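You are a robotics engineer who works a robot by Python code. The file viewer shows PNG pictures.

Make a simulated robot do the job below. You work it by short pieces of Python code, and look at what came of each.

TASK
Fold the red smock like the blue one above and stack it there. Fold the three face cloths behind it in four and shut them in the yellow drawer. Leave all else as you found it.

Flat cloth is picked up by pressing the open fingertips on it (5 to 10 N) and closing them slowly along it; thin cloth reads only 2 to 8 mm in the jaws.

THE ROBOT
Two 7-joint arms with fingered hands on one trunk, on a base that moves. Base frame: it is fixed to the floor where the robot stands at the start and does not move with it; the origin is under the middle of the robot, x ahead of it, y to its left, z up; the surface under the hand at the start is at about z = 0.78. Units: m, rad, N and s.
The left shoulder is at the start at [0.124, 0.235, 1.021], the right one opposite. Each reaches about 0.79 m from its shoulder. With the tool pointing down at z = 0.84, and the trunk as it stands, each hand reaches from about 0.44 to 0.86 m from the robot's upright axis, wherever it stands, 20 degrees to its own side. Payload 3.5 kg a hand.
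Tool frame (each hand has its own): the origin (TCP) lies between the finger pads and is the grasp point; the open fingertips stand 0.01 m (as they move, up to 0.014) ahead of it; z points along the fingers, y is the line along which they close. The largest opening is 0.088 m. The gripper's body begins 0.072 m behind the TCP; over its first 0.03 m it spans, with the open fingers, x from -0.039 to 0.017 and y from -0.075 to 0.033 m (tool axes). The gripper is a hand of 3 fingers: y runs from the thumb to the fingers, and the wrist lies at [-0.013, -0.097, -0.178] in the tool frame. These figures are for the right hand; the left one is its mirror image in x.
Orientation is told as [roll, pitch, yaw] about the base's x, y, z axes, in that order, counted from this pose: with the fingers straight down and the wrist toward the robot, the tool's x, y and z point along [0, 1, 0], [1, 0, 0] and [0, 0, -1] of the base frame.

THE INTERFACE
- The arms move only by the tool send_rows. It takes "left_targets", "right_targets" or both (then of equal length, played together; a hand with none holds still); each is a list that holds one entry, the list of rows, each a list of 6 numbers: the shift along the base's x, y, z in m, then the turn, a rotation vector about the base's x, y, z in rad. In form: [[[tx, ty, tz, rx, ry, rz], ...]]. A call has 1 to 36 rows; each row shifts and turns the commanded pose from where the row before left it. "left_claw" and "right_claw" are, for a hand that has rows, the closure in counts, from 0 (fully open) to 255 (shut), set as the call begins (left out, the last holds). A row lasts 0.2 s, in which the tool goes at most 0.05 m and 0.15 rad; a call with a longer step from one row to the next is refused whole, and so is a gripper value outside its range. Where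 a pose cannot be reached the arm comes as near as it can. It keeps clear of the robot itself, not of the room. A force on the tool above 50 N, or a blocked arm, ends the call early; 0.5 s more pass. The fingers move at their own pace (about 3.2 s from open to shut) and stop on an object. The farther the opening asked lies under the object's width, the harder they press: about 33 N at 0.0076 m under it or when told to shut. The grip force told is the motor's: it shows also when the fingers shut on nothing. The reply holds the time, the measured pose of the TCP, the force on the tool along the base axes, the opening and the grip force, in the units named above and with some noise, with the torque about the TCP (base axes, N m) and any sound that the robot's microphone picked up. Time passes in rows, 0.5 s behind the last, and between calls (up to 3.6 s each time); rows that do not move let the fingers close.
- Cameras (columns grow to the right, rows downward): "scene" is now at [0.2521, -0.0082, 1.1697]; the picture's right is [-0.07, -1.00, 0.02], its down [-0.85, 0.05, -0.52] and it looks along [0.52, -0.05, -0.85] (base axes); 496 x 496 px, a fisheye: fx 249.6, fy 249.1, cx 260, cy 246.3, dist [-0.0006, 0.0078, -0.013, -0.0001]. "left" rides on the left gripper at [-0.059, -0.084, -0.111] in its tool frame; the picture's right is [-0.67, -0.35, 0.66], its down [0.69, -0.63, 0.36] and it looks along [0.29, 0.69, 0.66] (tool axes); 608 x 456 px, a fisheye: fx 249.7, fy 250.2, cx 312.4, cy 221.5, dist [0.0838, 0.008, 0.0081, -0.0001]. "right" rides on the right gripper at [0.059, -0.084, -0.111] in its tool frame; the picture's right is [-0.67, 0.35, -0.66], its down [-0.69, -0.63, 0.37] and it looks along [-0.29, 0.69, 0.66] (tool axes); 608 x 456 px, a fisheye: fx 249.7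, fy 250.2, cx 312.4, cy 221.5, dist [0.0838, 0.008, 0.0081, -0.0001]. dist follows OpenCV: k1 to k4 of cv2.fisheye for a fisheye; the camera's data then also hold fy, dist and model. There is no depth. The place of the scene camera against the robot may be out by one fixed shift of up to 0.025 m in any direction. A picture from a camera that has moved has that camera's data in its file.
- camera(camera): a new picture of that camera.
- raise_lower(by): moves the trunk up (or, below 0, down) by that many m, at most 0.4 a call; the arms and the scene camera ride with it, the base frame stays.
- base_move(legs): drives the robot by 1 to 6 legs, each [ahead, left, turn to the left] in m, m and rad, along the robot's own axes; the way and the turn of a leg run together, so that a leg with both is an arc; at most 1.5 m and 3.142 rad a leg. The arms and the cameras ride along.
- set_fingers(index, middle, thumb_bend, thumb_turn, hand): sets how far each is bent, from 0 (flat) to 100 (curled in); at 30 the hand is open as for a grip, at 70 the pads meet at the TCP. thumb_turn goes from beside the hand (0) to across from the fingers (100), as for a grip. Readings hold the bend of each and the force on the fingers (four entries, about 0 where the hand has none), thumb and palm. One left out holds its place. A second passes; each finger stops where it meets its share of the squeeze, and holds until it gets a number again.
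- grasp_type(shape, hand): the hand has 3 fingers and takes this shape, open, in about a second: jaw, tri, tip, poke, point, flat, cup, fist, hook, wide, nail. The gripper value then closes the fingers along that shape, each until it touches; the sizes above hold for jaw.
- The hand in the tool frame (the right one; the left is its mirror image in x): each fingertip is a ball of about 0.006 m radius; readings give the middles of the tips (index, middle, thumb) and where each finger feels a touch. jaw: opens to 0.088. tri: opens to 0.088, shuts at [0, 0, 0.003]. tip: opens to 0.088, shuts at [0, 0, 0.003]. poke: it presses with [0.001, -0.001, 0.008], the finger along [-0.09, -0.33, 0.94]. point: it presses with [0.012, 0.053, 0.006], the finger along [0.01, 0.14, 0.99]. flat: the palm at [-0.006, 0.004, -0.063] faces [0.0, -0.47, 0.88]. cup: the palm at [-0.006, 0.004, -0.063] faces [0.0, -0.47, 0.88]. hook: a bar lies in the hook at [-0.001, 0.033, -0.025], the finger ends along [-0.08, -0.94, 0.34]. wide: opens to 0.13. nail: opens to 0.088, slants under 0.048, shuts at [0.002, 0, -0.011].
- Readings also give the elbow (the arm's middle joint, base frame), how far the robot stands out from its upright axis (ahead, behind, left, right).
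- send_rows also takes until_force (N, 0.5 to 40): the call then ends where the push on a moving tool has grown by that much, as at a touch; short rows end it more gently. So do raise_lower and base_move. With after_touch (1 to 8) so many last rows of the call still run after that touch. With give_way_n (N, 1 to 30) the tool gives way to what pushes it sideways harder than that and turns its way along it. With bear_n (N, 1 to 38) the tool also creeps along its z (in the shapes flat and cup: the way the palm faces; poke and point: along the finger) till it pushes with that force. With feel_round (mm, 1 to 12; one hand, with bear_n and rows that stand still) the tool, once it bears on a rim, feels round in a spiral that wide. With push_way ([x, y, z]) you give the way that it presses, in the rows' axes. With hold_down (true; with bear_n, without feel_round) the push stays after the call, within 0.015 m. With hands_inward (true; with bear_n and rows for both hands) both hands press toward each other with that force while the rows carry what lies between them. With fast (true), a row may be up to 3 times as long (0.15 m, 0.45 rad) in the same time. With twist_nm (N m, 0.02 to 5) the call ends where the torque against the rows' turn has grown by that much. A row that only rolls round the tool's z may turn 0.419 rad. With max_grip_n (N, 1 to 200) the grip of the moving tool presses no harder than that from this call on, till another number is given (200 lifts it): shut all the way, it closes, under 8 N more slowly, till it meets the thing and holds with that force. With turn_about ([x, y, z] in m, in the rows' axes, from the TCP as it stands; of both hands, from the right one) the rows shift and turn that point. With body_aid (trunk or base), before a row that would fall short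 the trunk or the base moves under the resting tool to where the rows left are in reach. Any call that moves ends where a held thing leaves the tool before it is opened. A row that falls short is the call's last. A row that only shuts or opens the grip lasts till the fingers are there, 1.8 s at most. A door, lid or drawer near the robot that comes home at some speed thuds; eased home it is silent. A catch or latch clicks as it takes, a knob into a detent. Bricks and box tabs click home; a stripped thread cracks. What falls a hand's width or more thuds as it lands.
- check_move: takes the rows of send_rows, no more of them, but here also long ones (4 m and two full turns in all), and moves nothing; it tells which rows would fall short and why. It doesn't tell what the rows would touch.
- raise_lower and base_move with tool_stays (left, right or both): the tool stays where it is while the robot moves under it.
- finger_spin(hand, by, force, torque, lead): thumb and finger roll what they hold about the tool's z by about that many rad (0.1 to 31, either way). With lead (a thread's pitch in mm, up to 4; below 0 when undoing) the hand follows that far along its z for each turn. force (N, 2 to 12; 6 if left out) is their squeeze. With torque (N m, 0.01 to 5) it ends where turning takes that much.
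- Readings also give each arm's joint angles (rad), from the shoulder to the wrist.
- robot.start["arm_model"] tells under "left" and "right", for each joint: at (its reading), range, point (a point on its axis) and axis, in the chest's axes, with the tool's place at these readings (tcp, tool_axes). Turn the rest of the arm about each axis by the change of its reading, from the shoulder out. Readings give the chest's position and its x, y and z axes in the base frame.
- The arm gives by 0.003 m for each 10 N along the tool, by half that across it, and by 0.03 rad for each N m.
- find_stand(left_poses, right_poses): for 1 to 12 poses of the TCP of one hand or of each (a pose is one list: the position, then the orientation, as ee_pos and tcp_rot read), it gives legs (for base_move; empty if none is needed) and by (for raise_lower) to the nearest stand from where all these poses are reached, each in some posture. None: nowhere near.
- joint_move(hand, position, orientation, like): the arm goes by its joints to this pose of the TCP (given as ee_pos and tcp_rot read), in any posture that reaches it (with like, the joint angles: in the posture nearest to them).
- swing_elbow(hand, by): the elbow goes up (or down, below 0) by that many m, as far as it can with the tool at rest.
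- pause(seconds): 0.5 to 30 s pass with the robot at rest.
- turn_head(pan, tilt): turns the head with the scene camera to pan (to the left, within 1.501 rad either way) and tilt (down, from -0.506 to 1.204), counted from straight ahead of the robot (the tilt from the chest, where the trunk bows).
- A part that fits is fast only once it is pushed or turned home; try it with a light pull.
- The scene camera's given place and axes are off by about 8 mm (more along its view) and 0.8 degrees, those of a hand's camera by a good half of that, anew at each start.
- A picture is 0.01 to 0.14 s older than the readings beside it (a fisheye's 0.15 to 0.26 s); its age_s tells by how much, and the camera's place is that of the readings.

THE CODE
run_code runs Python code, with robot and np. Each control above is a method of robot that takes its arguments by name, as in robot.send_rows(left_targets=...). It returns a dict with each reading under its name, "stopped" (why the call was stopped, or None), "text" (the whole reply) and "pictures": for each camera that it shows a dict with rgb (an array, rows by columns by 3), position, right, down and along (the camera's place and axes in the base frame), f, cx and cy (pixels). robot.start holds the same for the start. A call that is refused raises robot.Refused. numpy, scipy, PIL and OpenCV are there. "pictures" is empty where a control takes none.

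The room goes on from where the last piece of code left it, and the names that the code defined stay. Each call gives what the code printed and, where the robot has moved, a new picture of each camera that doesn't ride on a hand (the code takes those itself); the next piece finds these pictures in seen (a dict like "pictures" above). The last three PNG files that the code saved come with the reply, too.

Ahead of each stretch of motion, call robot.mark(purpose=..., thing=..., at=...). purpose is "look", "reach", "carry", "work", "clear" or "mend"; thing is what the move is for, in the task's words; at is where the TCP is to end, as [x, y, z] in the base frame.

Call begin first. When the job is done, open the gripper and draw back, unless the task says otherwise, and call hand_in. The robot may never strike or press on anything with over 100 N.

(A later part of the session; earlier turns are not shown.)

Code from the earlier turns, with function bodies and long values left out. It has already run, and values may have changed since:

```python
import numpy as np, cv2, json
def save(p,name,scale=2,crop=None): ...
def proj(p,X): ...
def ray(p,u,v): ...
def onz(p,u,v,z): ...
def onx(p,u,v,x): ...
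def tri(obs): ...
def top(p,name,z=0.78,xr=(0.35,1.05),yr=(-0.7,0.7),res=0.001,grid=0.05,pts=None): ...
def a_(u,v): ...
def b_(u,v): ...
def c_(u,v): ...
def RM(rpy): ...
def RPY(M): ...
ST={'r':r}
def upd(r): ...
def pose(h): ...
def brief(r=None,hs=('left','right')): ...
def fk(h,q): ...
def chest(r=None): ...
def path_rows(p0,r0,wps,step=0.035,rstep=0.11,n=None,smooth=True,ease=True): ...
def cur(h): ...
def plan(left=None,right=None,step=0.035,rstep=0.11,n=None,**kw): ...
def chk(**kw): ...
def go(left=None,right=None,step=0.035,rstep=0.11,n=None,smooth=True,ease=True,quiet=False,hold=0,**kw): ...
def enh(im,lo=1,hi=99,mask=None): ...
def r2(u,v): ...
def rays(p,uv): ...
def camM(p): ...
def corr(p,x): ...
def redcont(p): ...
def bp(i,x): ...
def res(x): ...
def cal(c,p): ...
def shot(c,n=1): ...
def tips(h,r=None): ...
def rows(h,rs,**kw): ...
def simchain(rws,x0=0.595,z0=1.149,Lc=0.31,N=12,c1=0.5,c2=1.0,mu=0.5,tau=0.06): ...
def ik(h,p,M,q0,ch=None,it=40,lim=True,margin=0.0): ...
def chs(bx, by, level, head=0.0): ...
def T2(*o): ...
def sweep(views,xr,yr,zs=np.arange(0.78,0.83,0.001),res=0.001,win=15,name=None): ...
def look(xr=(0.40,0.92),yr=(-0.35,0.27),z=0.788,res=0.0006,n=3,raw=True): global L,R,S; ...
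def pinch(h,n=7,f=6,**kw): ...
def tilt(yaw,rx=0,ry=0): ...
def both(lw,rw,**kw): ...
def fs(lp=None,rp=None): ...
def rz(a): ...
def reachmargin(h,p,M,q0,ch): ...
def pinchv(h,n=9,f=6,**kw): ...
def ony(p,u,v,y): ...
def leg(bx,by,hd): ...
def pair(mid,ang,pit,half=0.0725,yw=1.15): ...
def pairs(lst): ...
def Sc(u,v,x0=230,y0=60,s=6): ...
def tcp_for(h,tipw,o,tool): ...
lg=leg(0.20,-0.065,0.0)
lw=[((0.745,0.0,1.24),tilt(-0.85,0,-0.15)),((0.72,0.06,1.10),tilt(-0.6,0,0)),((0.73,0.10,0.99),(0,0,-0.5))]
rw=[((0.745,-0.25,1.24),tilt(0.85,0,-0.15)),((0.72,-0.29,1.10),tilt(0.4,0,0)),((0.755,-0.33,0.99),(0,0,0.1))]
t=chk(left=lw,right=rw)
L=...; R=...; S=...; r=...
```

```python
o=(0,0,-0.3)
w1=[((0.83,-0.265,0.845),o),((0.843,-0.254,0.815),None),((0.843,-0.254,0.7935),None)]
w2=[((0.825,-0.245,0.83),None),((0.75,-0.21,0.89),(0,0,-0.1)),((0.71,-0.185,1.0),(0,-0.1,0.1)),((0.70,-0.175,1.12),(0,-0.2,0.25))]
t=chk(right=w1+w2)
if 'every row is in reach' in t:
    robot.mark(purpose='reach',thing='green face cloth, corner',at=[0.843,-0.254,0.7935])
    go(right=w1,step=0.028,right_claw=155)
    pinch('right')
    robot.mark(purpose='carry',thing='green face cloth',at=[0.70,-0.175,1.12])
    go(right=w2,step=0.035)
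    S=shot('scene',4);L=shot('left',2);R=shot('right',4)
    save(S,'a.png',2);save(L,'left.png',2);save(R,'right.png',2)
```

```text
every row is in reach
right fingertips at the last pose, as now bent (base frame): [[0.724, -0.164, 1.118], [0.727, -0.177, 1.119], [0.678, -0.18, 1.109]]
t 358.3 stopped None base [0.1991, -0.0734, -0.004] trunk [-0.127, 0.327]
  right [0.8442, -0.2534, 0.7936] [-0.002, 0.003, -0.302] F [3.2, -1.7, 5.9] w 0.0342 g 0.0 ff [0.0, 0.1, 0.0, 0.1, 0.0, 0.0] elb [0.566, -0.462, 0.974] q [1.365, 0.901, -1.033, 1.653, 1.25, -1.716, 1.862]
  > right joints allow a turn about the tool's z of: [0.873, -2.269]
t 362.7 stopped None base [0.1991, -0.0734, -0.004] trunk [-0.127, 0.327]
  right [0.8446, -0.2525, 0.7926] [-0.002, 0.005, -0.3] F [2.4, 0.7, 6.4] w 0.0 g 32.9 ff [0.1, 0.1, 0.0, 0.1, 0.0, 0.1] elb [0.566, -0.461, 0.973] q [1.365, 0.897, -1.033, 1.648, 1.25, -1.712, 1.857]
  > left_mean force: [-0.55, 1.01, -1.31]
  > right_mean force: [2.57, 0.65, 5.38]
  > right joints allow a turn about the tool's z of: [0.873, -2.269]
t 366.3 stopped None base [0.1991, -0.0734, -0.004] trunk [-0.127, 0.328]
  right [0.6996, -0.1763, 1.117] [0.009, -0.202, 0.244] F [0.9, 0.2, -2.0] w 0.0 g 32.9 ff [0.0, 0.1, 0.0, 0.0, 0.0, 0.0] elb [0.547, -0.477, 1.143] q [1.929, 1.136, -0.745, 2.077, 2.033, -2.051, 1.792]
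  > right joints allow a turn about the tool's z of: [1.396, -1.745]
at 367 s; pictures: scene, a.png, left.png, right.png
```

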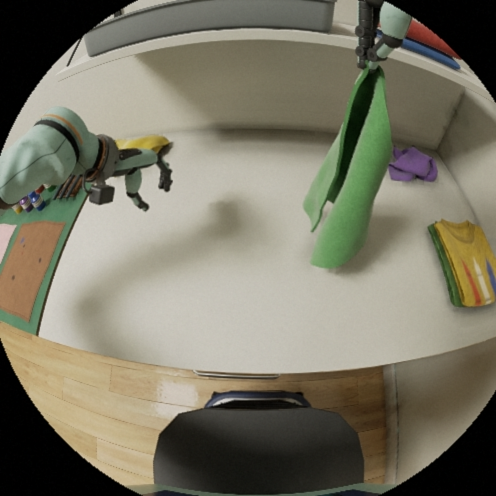

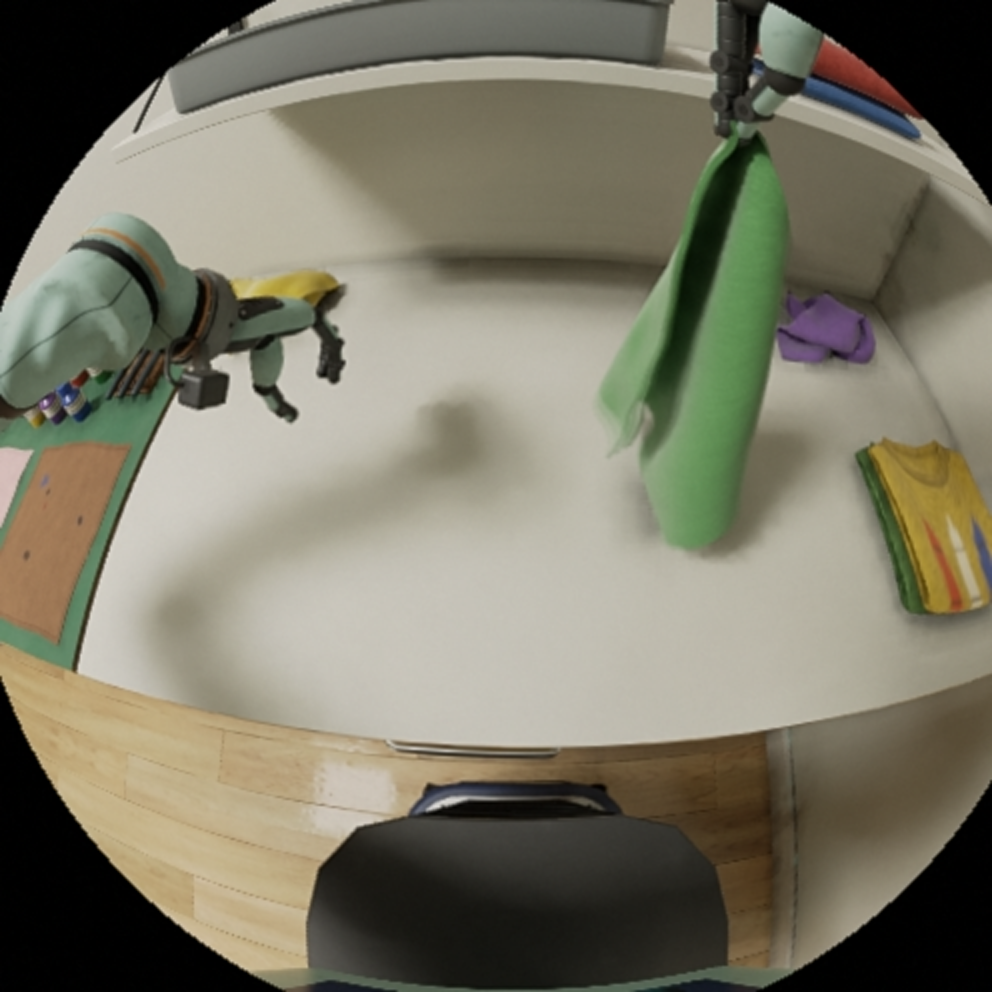

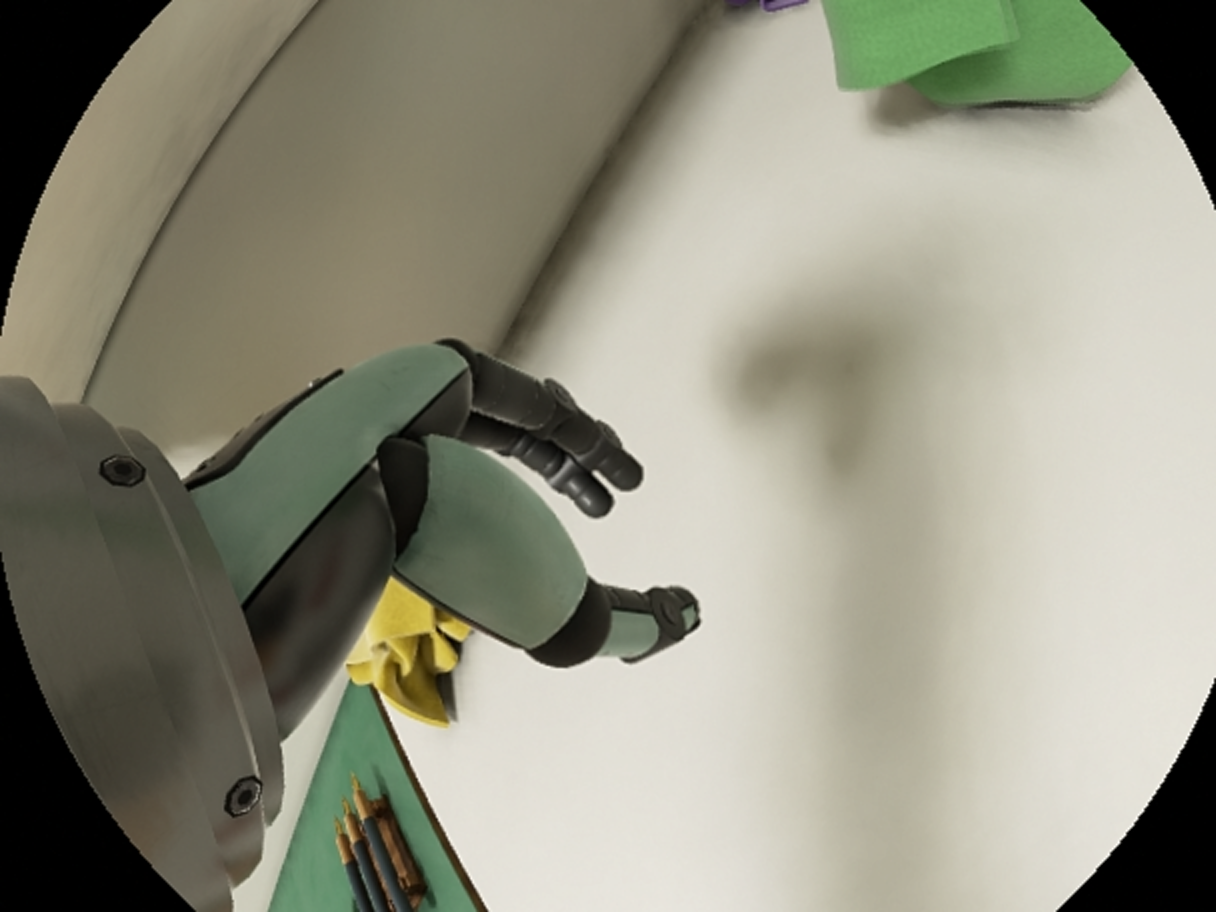

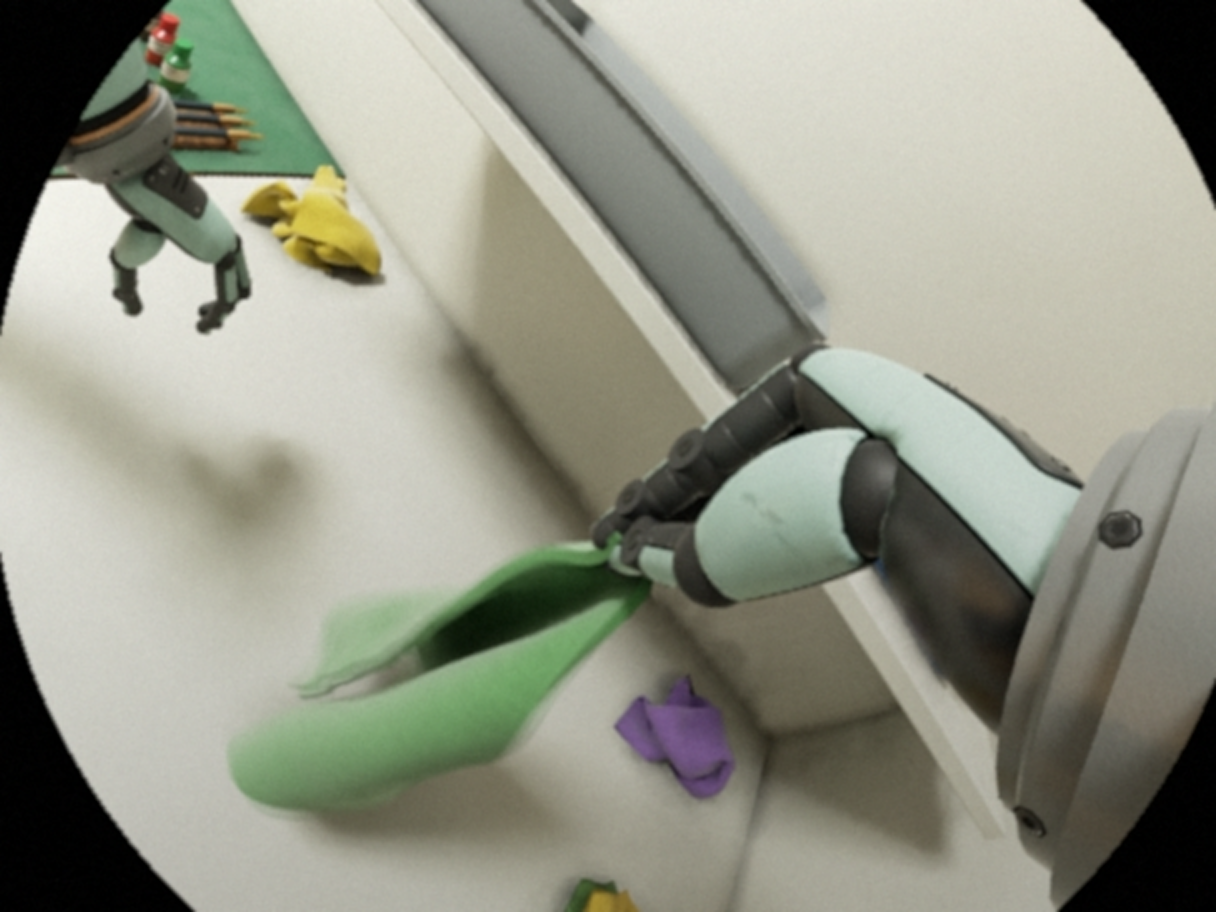

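```python
S=shot('scene',4);L=shot('left',2);R=shot('right',4)
save(S,'a.png',4,(270,40,430,300));save(L,'left.png',4,(380,0,600,120));save(R,'right.png',4,(90,240,350,430))
```

```text
at 371 s; pictures: a.png, left.png, right.png
```

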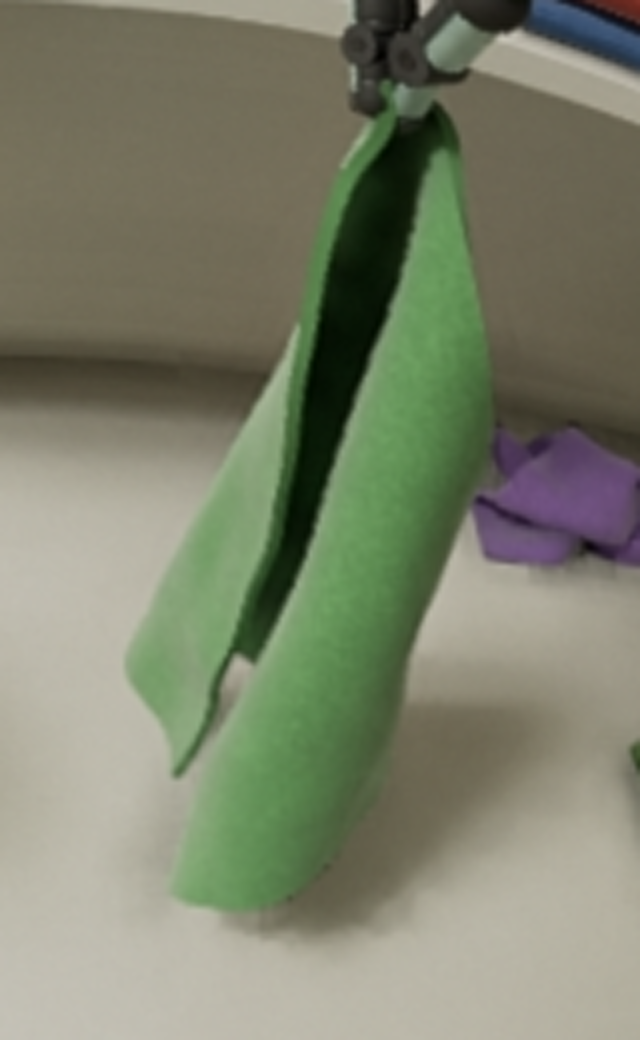

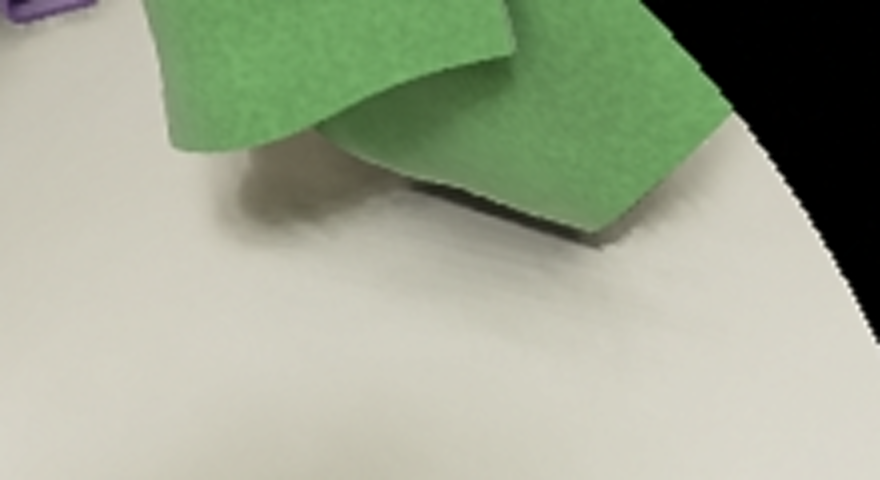

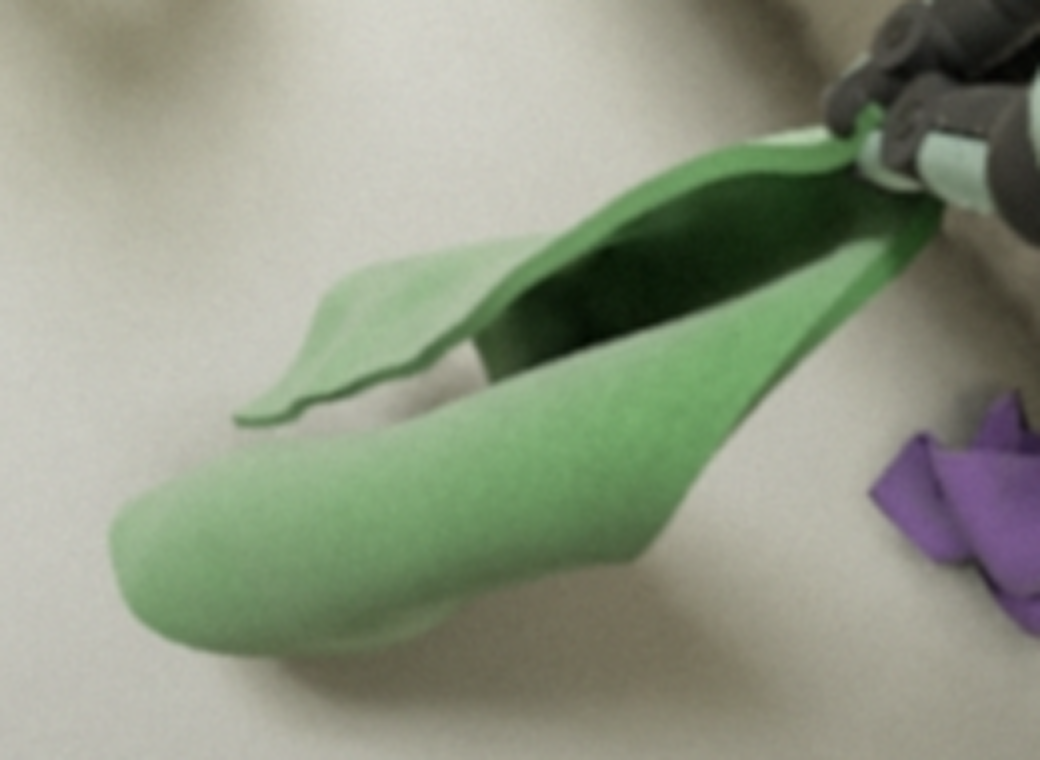

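```python
def cr(p,u,v,x0,y0,s): return (p,u+x0*s,v+y0*s,s)
cS=lambda u,v:cr(S,u,v,270,40,4);cL=lambda u,v:cr(L,u,v,380,0,4);cR=lambda u,v:cr(R,u,v,90,240,4)
C1,e=T2(cS(178,777),cL(513,53),cR(236,420));print('side corner',C1,e,'dist to tcp',np.linalg.norm(C1-pose('right')[0]))
print('fold bottom',T2(cS(126,665),cL(180,150),cR(335,290)))
print('bottom corner',onz(L,380+597/4,232/4,0.786))
print('edge 3cm up?',T2(cS(212,700),cR(300,405)),T2(cS(240,640),cR(420,365)),T2(cS(275,540),cR(480,315)))
print('bottom edge',T2(cS(160,720),cL(400,80),cR(295,375)))
```

```text
side corner [ 0.6715 -0.1668  0.8602] [0.0008 0.0005 0.0008] dist to tcp 0.25850744670125075
fold bottom (array([ 0.7394, -0.1533,  0.8545]), array([0.0034, 0.0133, 0.01  ]))
bottom corner [ 0.66102103 -0.19363174  0.786     ]
edge 3cm up? (array([ 0.6779, -0.1733,  0.9014]), array([0.0005, 0.0005])) (array([ 0.7167, -0.1912,  0.8941]), array([0.0025, 0.0025])) (array([ 0.711 , -0.1872,  0.9554]), array([0.0051, 0.0051]))
bottom edge (array([ 0.6979, -0.1655,  0.8595]), array([0.0029, 0.0011, 0.0024]))
at 371 s; pictures: none, as the robot has not moved
```

```python
def ori(zdir,ydir):
    z=np.array(zdir,float);z/=np.linalg.norm(z);y=np.array(ydir,float);y-=z*(y@z);y/=np.linalg.norm(y)
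    return tuple(RPY(np.c_[np.cross(y,z),y,z]))
print(ori((0,0,-1),(1,0,0)))
for yw in (-0.7,-0.9,-1.0):
    chk(right=[((0.71,-0.16,1.17),(0,-0.1,0)),((0.72,-0.14,1.17),(0,0,yw))])
for a,dn in ((0.5,0.3),(0.7,0.3),(0.5,0.5),(0.3,0.3)):
    zd=np.array([np.sin(a)*np.cos(dn),-np.cos(a)*np.cos(dn),-np.sin(dn)]);o=ori(zd,(np.cos(a),np.sin(a),0))
    print(a,dn,np.round(o,2))
    p=np.array([0.71,-0.11,0.925])
    chk(left=[(tuple(p-0.07*zd),o),(tuple(p),o),((0.715,0.03,0.97),ori((0.2,-0.7,-0.7),(1,0.2,0))),((0.72,0.11,1.09),(0,0,0))])
```

```text
(np.float64(0.0), np.float64(0.0), np.float64(0.0))
every row is in reach
right fingertips at the last pose, as now bent (base frame): [[0.721, -0.134, 1.168], [0.716, -0.15, 1.167], [0.716, -0.14, 1.168]]
every row is in reach
right fingertips at the last pose, as now bent (base frame): [[0.722, -0.134, 1.168], [0.714, -0.148, 1.167], [0.717, -0.139, 1.168]]
every row is in reach
right fingertips at the last pose, as now bent (base frame): [[0.723, -0.135, 1.168], [0.714, -0.148, 1.167], [0.717, -0.139, 1.168]]
0.5 0.3 [-1.27  0.    0.5 ]
every row is in reach
left fingertips at the last pose, as now bent (base frame): [[0.744, 0.105, 1.088], [0.744, 0.119, 1.088], [0.695, 0.109, 1.089]]
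0.7 0.3 [-1.27  0.    0.7 ]
left hand would fall short: row 12, 13, 14, 15 (row 12: joint 4 at its end (1 is at the shoulder); short by 0.01 m and 0.087 rad; another posture of the arm reaches the last pose; with body_aid the robot looks for a place from which the rows are in reach)
left fingertips at the last pose, as now bent (base frame): [[0.744, 0.105, 1.087], [0.744, 0.119, 1.087], [0.695, 0.11, 1.088]]
0.5 0.5 [-1.07  0.    0.5 ]
every row is in reach
left fingertips at the last pose, as now bent (base frame): [[0.744, 0.105, 1.087], [0.744, 0.119, 1.087], [0.695, 0.11, 1.088]]
0.3 0.3 [-1.27  0.    0.3 ]
every row is in reach
left fingertips at the last pose, as now bent (base frame): [[0.744, 0.105, 1.088], [0.744, 0.119, 1.088], [0.695, 0.11, 1.089]]
at 371 s; pictures: scene
```

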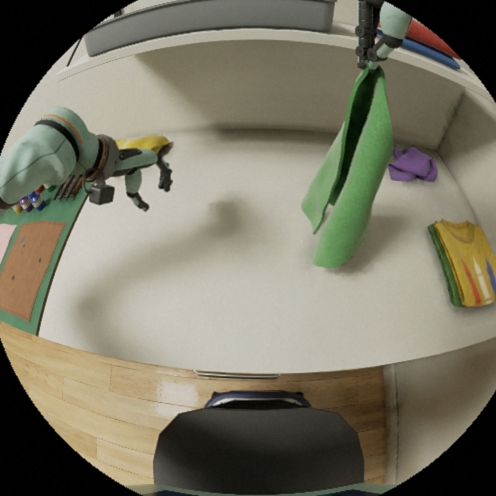

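```python
def sideori(a,dn,h='left'):
    s=1 if h=='left' else -1
    zd=np.array([np.sin(a)*np.cos(dn),-s*np.cos(a)*np.cos(dn),-np.sin(dn)]);return zd,ori(zd,(np.cos(a),s*np.sin(a),0))
zd,o=sideori(0.25,0.35)
lw=[((0.715,0.06,0.93),ori((0.1,-0.6,-0.8),(1,-0.1,0))),((0.70,0.0,0.955),o)]
rw=[((0.715,-0.165,1.165),(0,-0.1,-0.2)),((0.725,-0.15,1.168),(0,0,-1.0))]
t=chk(left=lw,right=rw,rstep=0.08)
if 'every row is in reach' in t:
    robot.mark(purpose='reach',thing='green face cloth, second corner',at=[0.70,0.0,0.955])
    go(left=lw,right=rw,rstep=0.08,left_claw=150)
```

```text
every row is in reach
left fingertips at the last pose, as now bent (base frame): [[0.725, 0.001, 0.959], [0.723, 0.006, 0.946], [0.676, -0.008, 0.954]]
right fingertips at the last pose, as now bent (base frame): [[0.728, -0.145, 1.167], [0.719, -0.158, 1.166], [0.722, -0.149, 1.167]]
t 374.8 stopped None base [0.1991, -0.0734, -0.004] trunk [-0.127, 0.328]
  left [0.7003, 0.0007, 0.9551] [-1.222, 0.004, 0.253] F [1.6, 0.6, -1.9] w 0.0372 g 0.0 ff [0.0, 0.0, 0.0, 0.0, 0.0, 0.0] elb [0.471, 0.406, 0.939] q [0.887, 1.145, -0.578, 2.456, 0.71, -1.026, 2.58]
  right [0.7256, -0.1505, 1.1689] [-0.005, 0.0, -0.991] F [0.7, 0.7, 0.1] w 0.0 g 33.0 ff [0.0, 0.1, 0.1, 0.1, 0.1, 0.1] elb [0.494, -0.308, 1.304] q [2.777, 0.696, -1.873, 1.299, 2.85, -2.428, 2.808]
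  > left joints allow a turn about the tool's z of: [5.934, -0.524]
  > right joints allow a turn about the tool's z of: [0.0, -2.618]
at 375 s; pictures: scene
```

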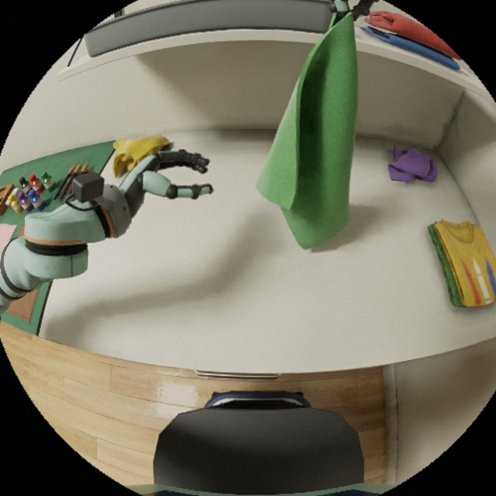

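```python
S=shot('scene',4);L=shot('left',2);R=shot('right',4)
save(S,'a.png',2);save(L,'left.png',2);save(R,'right.png',2)
```

```text
at 377 s; pictures: a.png, left.png, right.png
```

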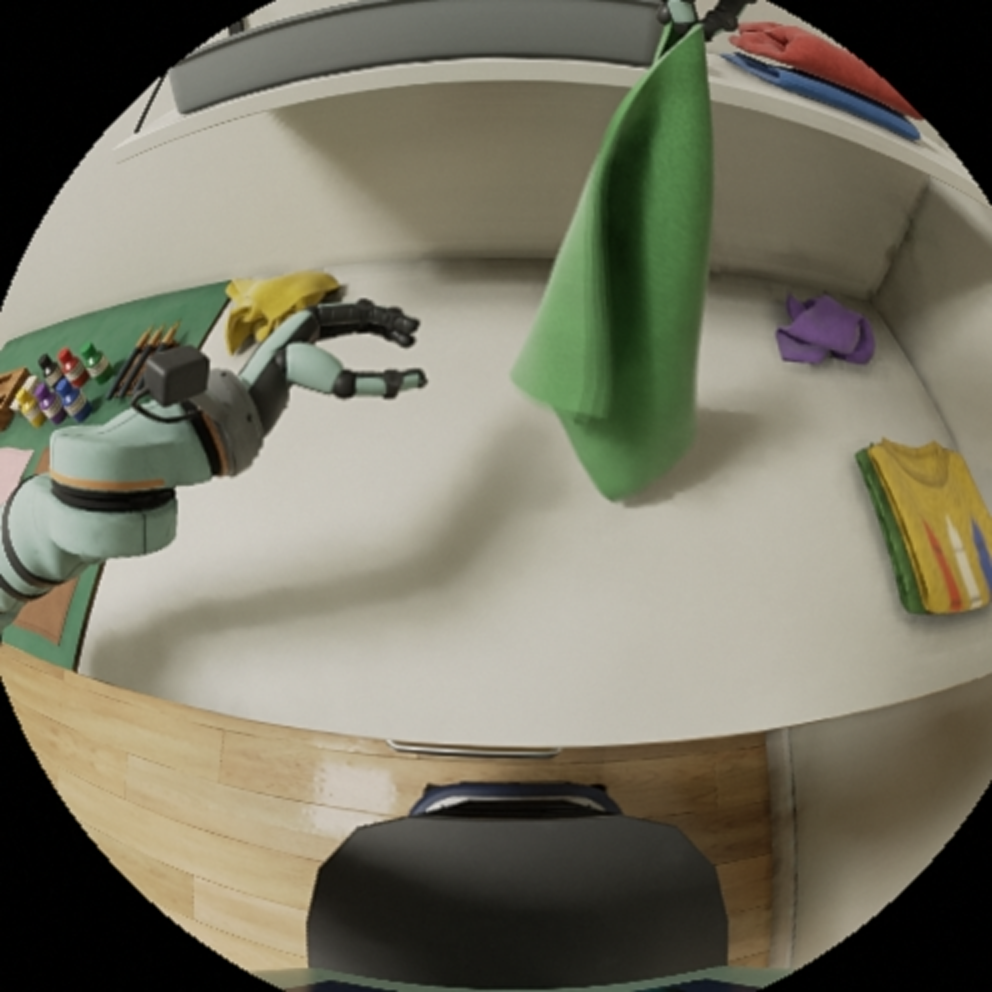

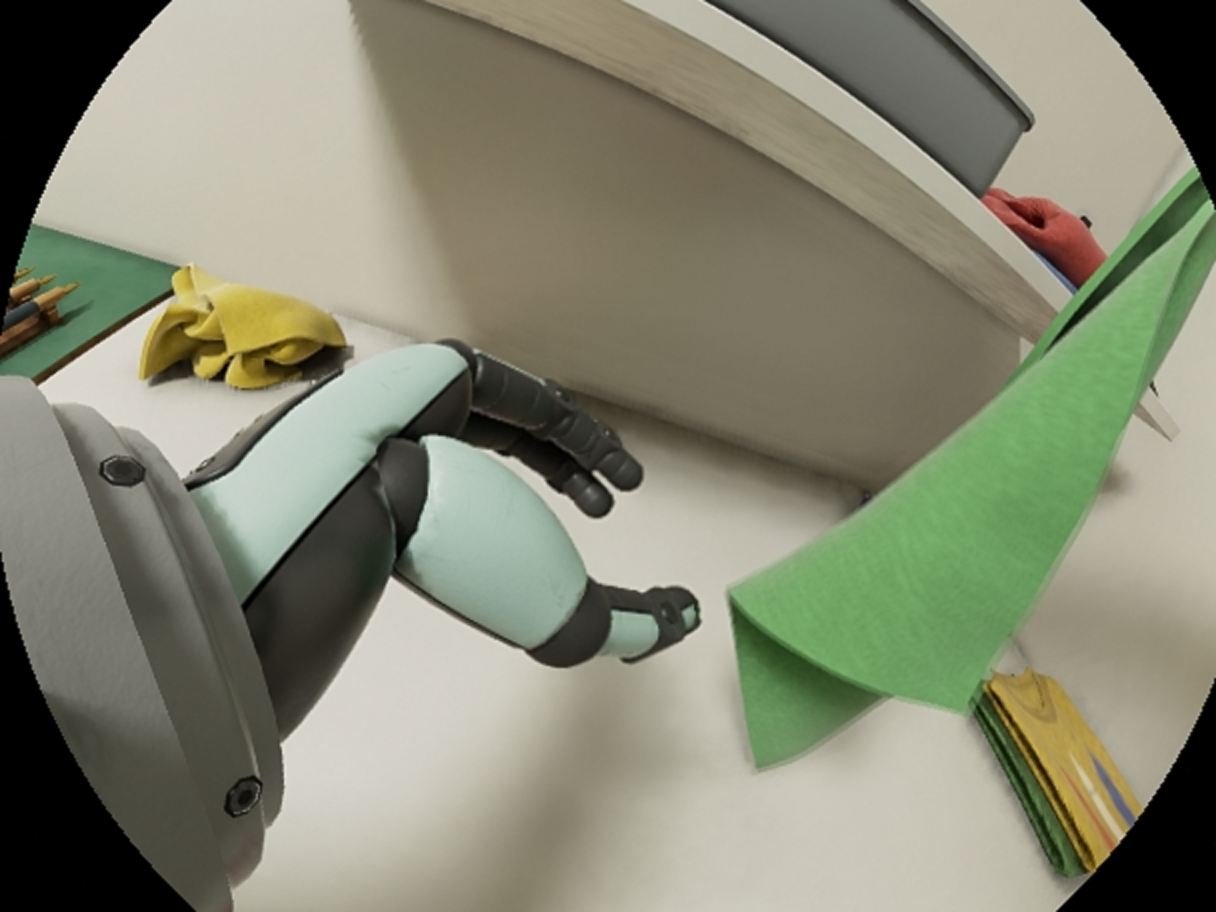

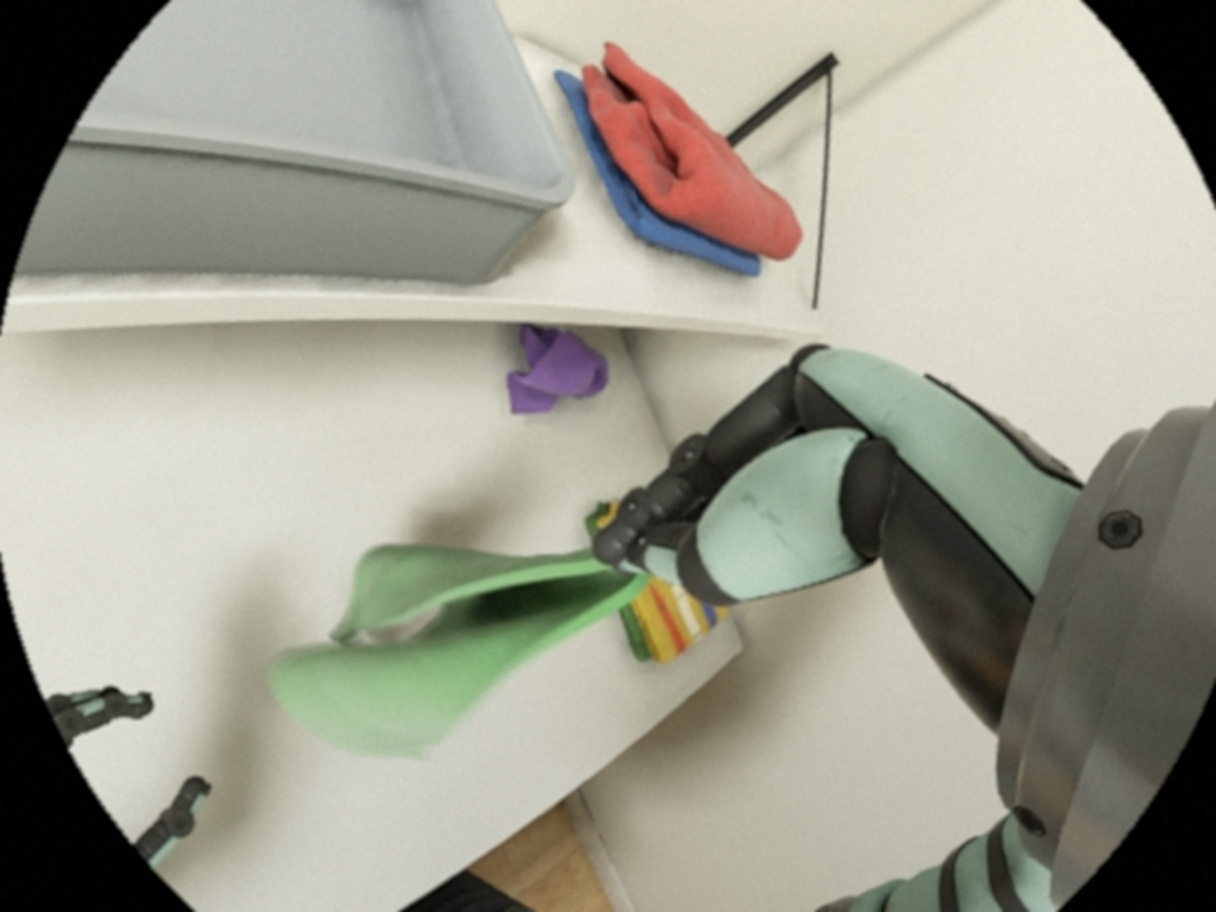

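```python
print('C2',T2((S,604,419,2),(L,968,712,2),(R,428,756,2)))
print('F2',T2((S,513,376,2),(L,729,592,2),(R,272,675,2)))
print('mid bottom edge',T2((S,560,408,2),(L,880,695,2)))
print('bottom',T2((S,615,500,2),(L,759,770,2)))
for z in (0.90,0.91,0.92): print('C1',onz(R,335/2,637/2,z).round(3),'F1',onz(R,365/2,555/2,z).round(3))
save(S,'a.png',5,(245,0,375,260));save(R,'right.png',5,(120,255,340,395))
top(R,'left.png',z=0.91,xr=(0.58,0.84),yr=(-0.3,0.0),res=0.0004,grid=0.02)
```

```text
C2 (array([ 0.6379, -0.129 ,  0.9586]), array([0.0007, 0.0068, 0.007 ]))
F2 (array([ 0.7157, -0.0694,  0.9191]), array([0.006 , 0.0079, 0.0055]))
mid bottom edge (array([ 0.6634, -0.1056,  0.9385]), array([0.0014, 0.0014]))
bottom (array([ 0.6907, -0.1718,  0.7811]), array([0.0004, 0.0004]))
C1 [ 0.718 -0.118  0.9  ] F1 [ 0.767 -0.159  0.9  ]
C1 [ 0.719 -0.117  0.91 ] F1 [ 0.766 -0.156  0.91 ]
C1 [ 0.719 -0.115  0.92 ] F1 [ 0.765 -0.153  0.92 ]
at 377 s; pictures: a.png, right.png, left.png
```

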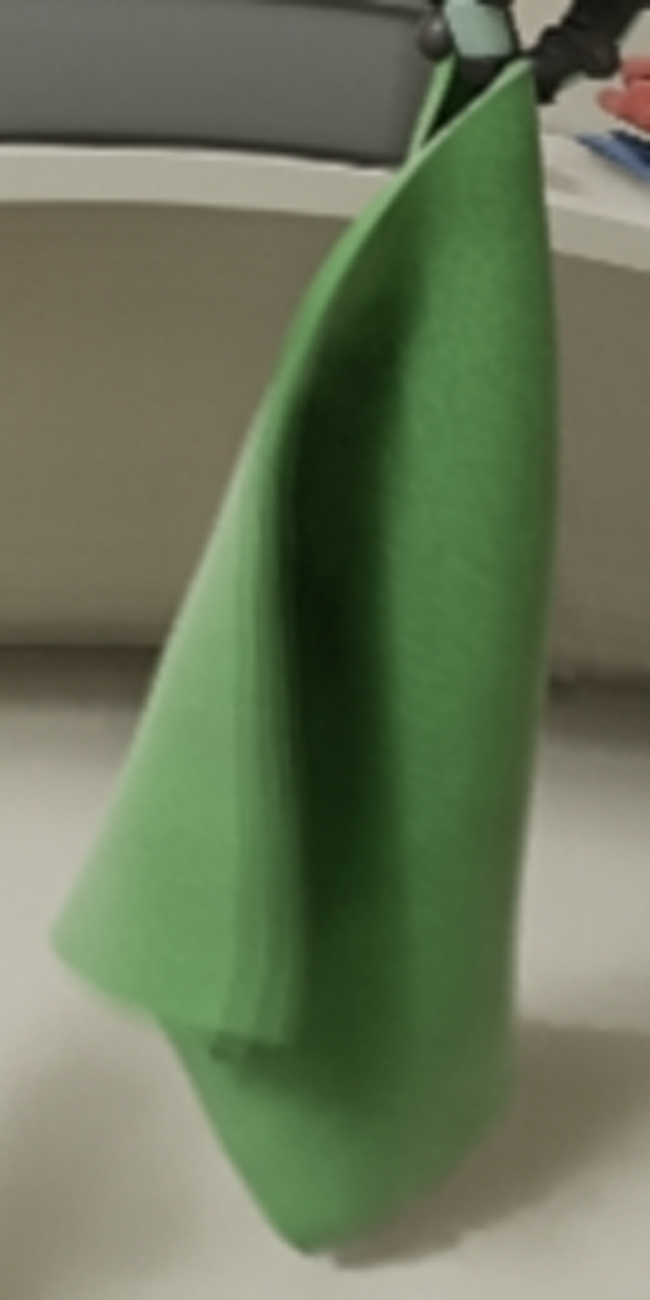

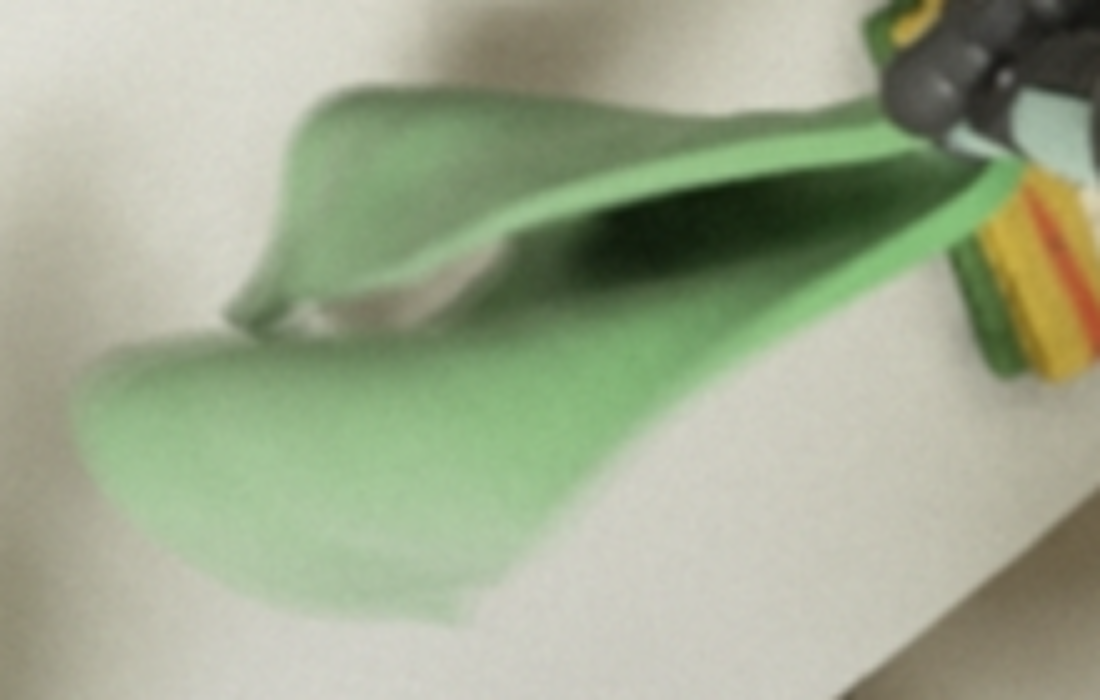

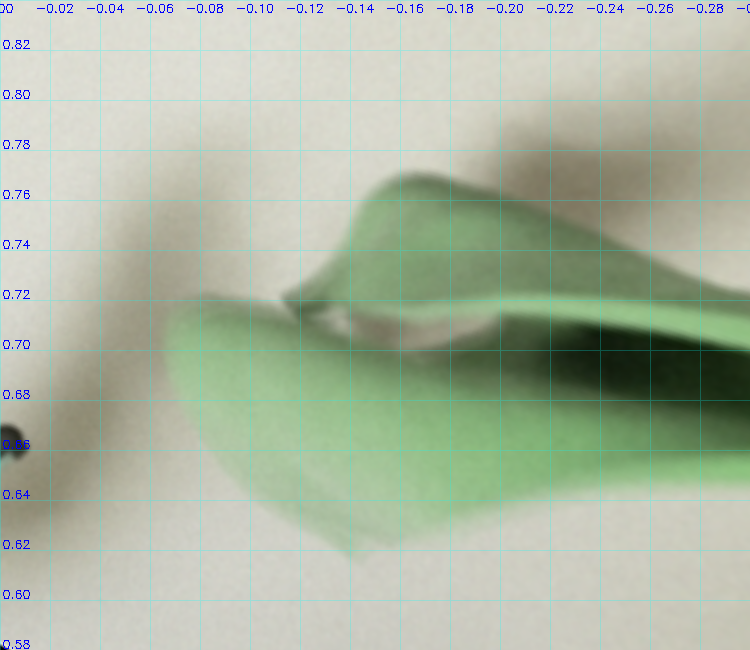

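```python
rw=[((0.745,-0.25,1.172),(0,0,-0.9)),((0.75,-0.285,1.15),(0,0,-0.85)),((0.745,-0.24,1.07),(0,0,-0.8)),((0.725,-0.15,0.975),(0,0,-0.75)),((0.70,-0.05,0.88),(0,-0.1,-0.7)),((0.68,0.015,0.825),(0,-0.15,-0.6))]
lw=[((0.70,0.10,0.95),ori((0.1,-0.7,-0.7),(1,0,0))),((0.70,0.2,0.93),ori((0.05,-0.3,-0.95),(1,-0.2,0))),((0.71,0.27,0.90),(0,0,-0.5))]
t=chk(left=lw,right=rw,step=0.03)
print(ST['r']['right_joint angles'])
```

```text
right hand would fall short: row 20, 21 (row 20: the arm would meet the robot's body; short by 0.025 m and 0.035 rad; the last pose is in reach with the trunk moved by -0.1 m; with body_aid the robot looks for a place from which the rows are in reach)
left fingertips at the last pose, as now bent (base frame): [[0.729, 0.253, 0.897], [0.735, 0.265, 0.897], [0.688, 0.281, 0.898]]
right fingertips at the last pose, as now bent (base frame): [[0.677, 0.022, 0.824], [0.679, 0.005, 0.821], [0.676, 0.013, 0.823]]
[2.777, 0.696, -1.873, 1.299, 2.85, -2.428, 2.808]
at 380 s; pictures: scene
```

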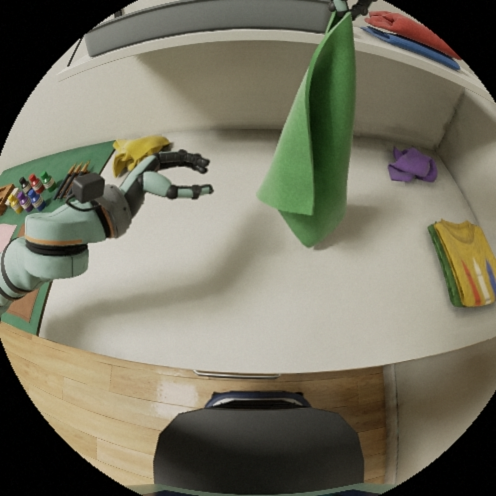

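```python
rw=[((0.745,-0.25,1.172),(0,0,-0.9)),((0.755,-0.295,1.15),(0,0,-0.85)),((0.75,-0.25,1.07),(0,0,-0.8)),((0.735,-0.16,0.975),(0,0,-0.7)),((0.715,-0.06,0.88),(0,0,-0.5)),((0.70,0.01,0.82),(0,0,-0.3))]
t=chk(left=lw,right=rw,step=0.03)
if 'every row is in reach' in t:
    robot.mark(purpose='work',thing='green face cloth, lay it open',at=[0.70,0.01,0.82])
    go(left=lw,right=rw,step=0.03,hold=2)
    look((0.5,1.0),(-0.42,0.15),0.785,0.0006,3,True)
```

```text
every row is in reach
left fingertips at the last pose, as now bent (base frame): [[0.729, 0.253, 0.897], [0.736, 0.266, 0.897], [0.689, 0.281, 0.898]]
right fingertips at the last pose, as now bent (base frame): [[0.694, 0.016, 0.82], [0.701, 0.0, 0.816], [0.697, 0.007, 0.819]]
t 387.2 stopped None base [0.1991, -0.0734, -0.004] trunk [-0.127, 0.328]
  left [0.7109, 0.2688, 0.9] [-0.002, 0.002, -0.503] F [-0.4, 0.2, -0.6] w 0.0372 g 0.0 ff [0.1, 0.0, 0.1, 0.0, 0.0, 0.1] elb [0.373, 0.453, 1.114] q [1.031, 1.841, -0.75, 2.044, 1.99, -0.922, 0.328]
  right [0.7, 0.0102, 0.8194] [0.002, -0.002, -0.309] F [2.7, 0.2, 2.3] w 0.0 g 32.9 ff [0.0, 0.1, 0.0, 0.1, 0.0, 0.0] elb [0.605, -0.238, 1.116] q [2.114, 0.325, -1.707, 1.674, 1.752, -1.761, 2.719]
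  > left_mean force: [-0.53, 0.88, -1.13]
  > right_mean force: [2.55, -0.2, 2.1]
  > left joints allow a turn about the tool's z of: [1.222, -1.571]
  > right joints allow a turn about the tool's z of: [0.349, -3.491]
at 387 s; pictures: scene, a.png, left.png, right.png
```

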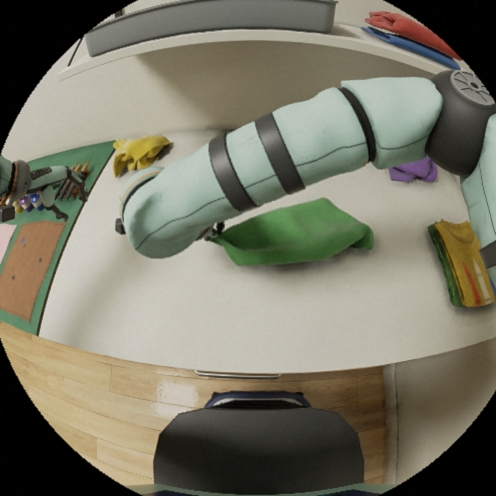

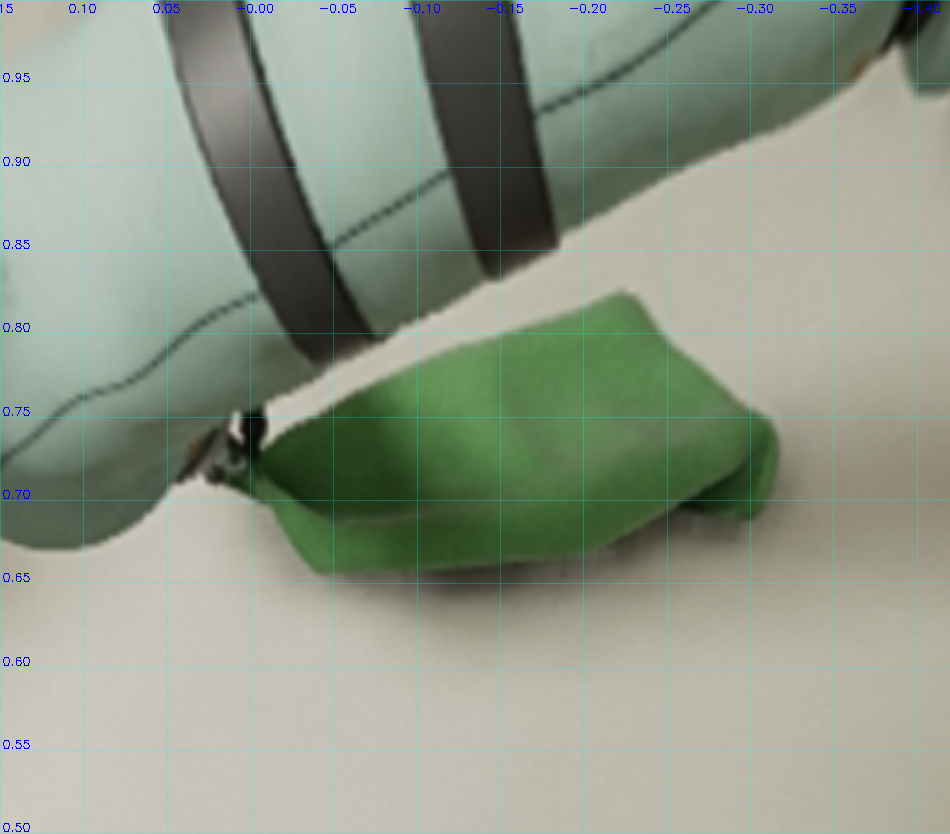

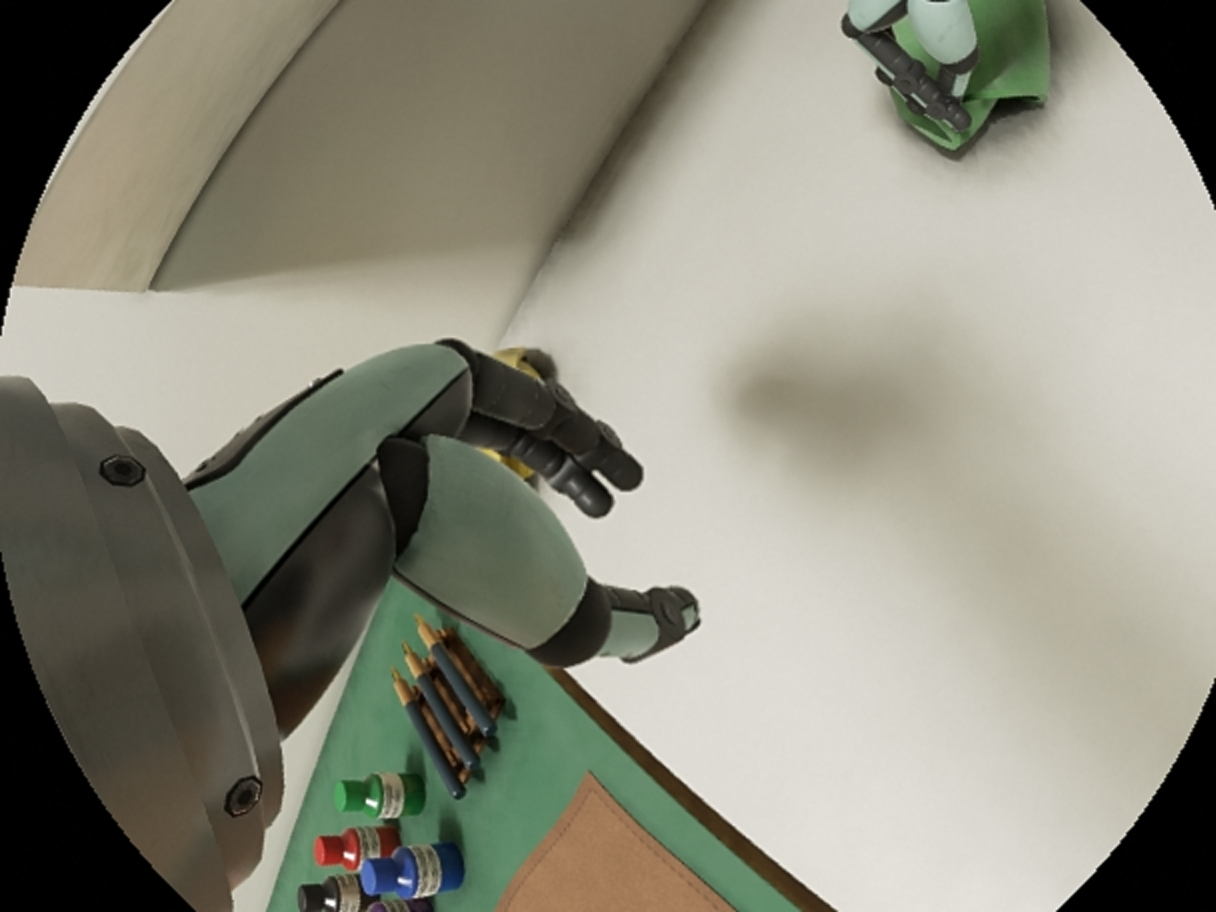

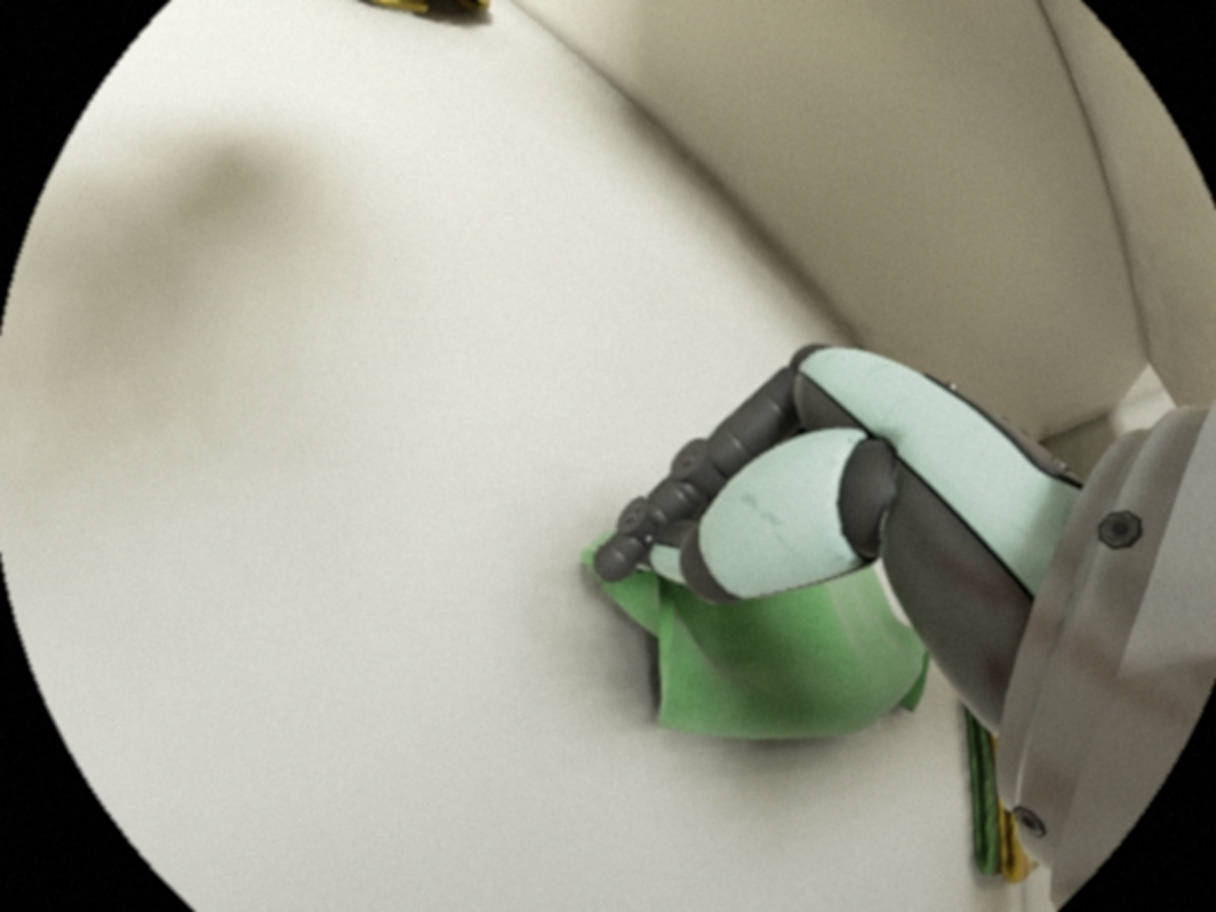

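```python
S=shot('scene',8);L=shot('left',3);R=shot('right',8)
save(S,'a.png',7,(195,185,385,280));save(L,'left.png',9,(410,0,545,90));save(R,'right.png',6,(280,255,480,385))
```

```text
at 387 s; pictures: a.png, left.png, right.png
```

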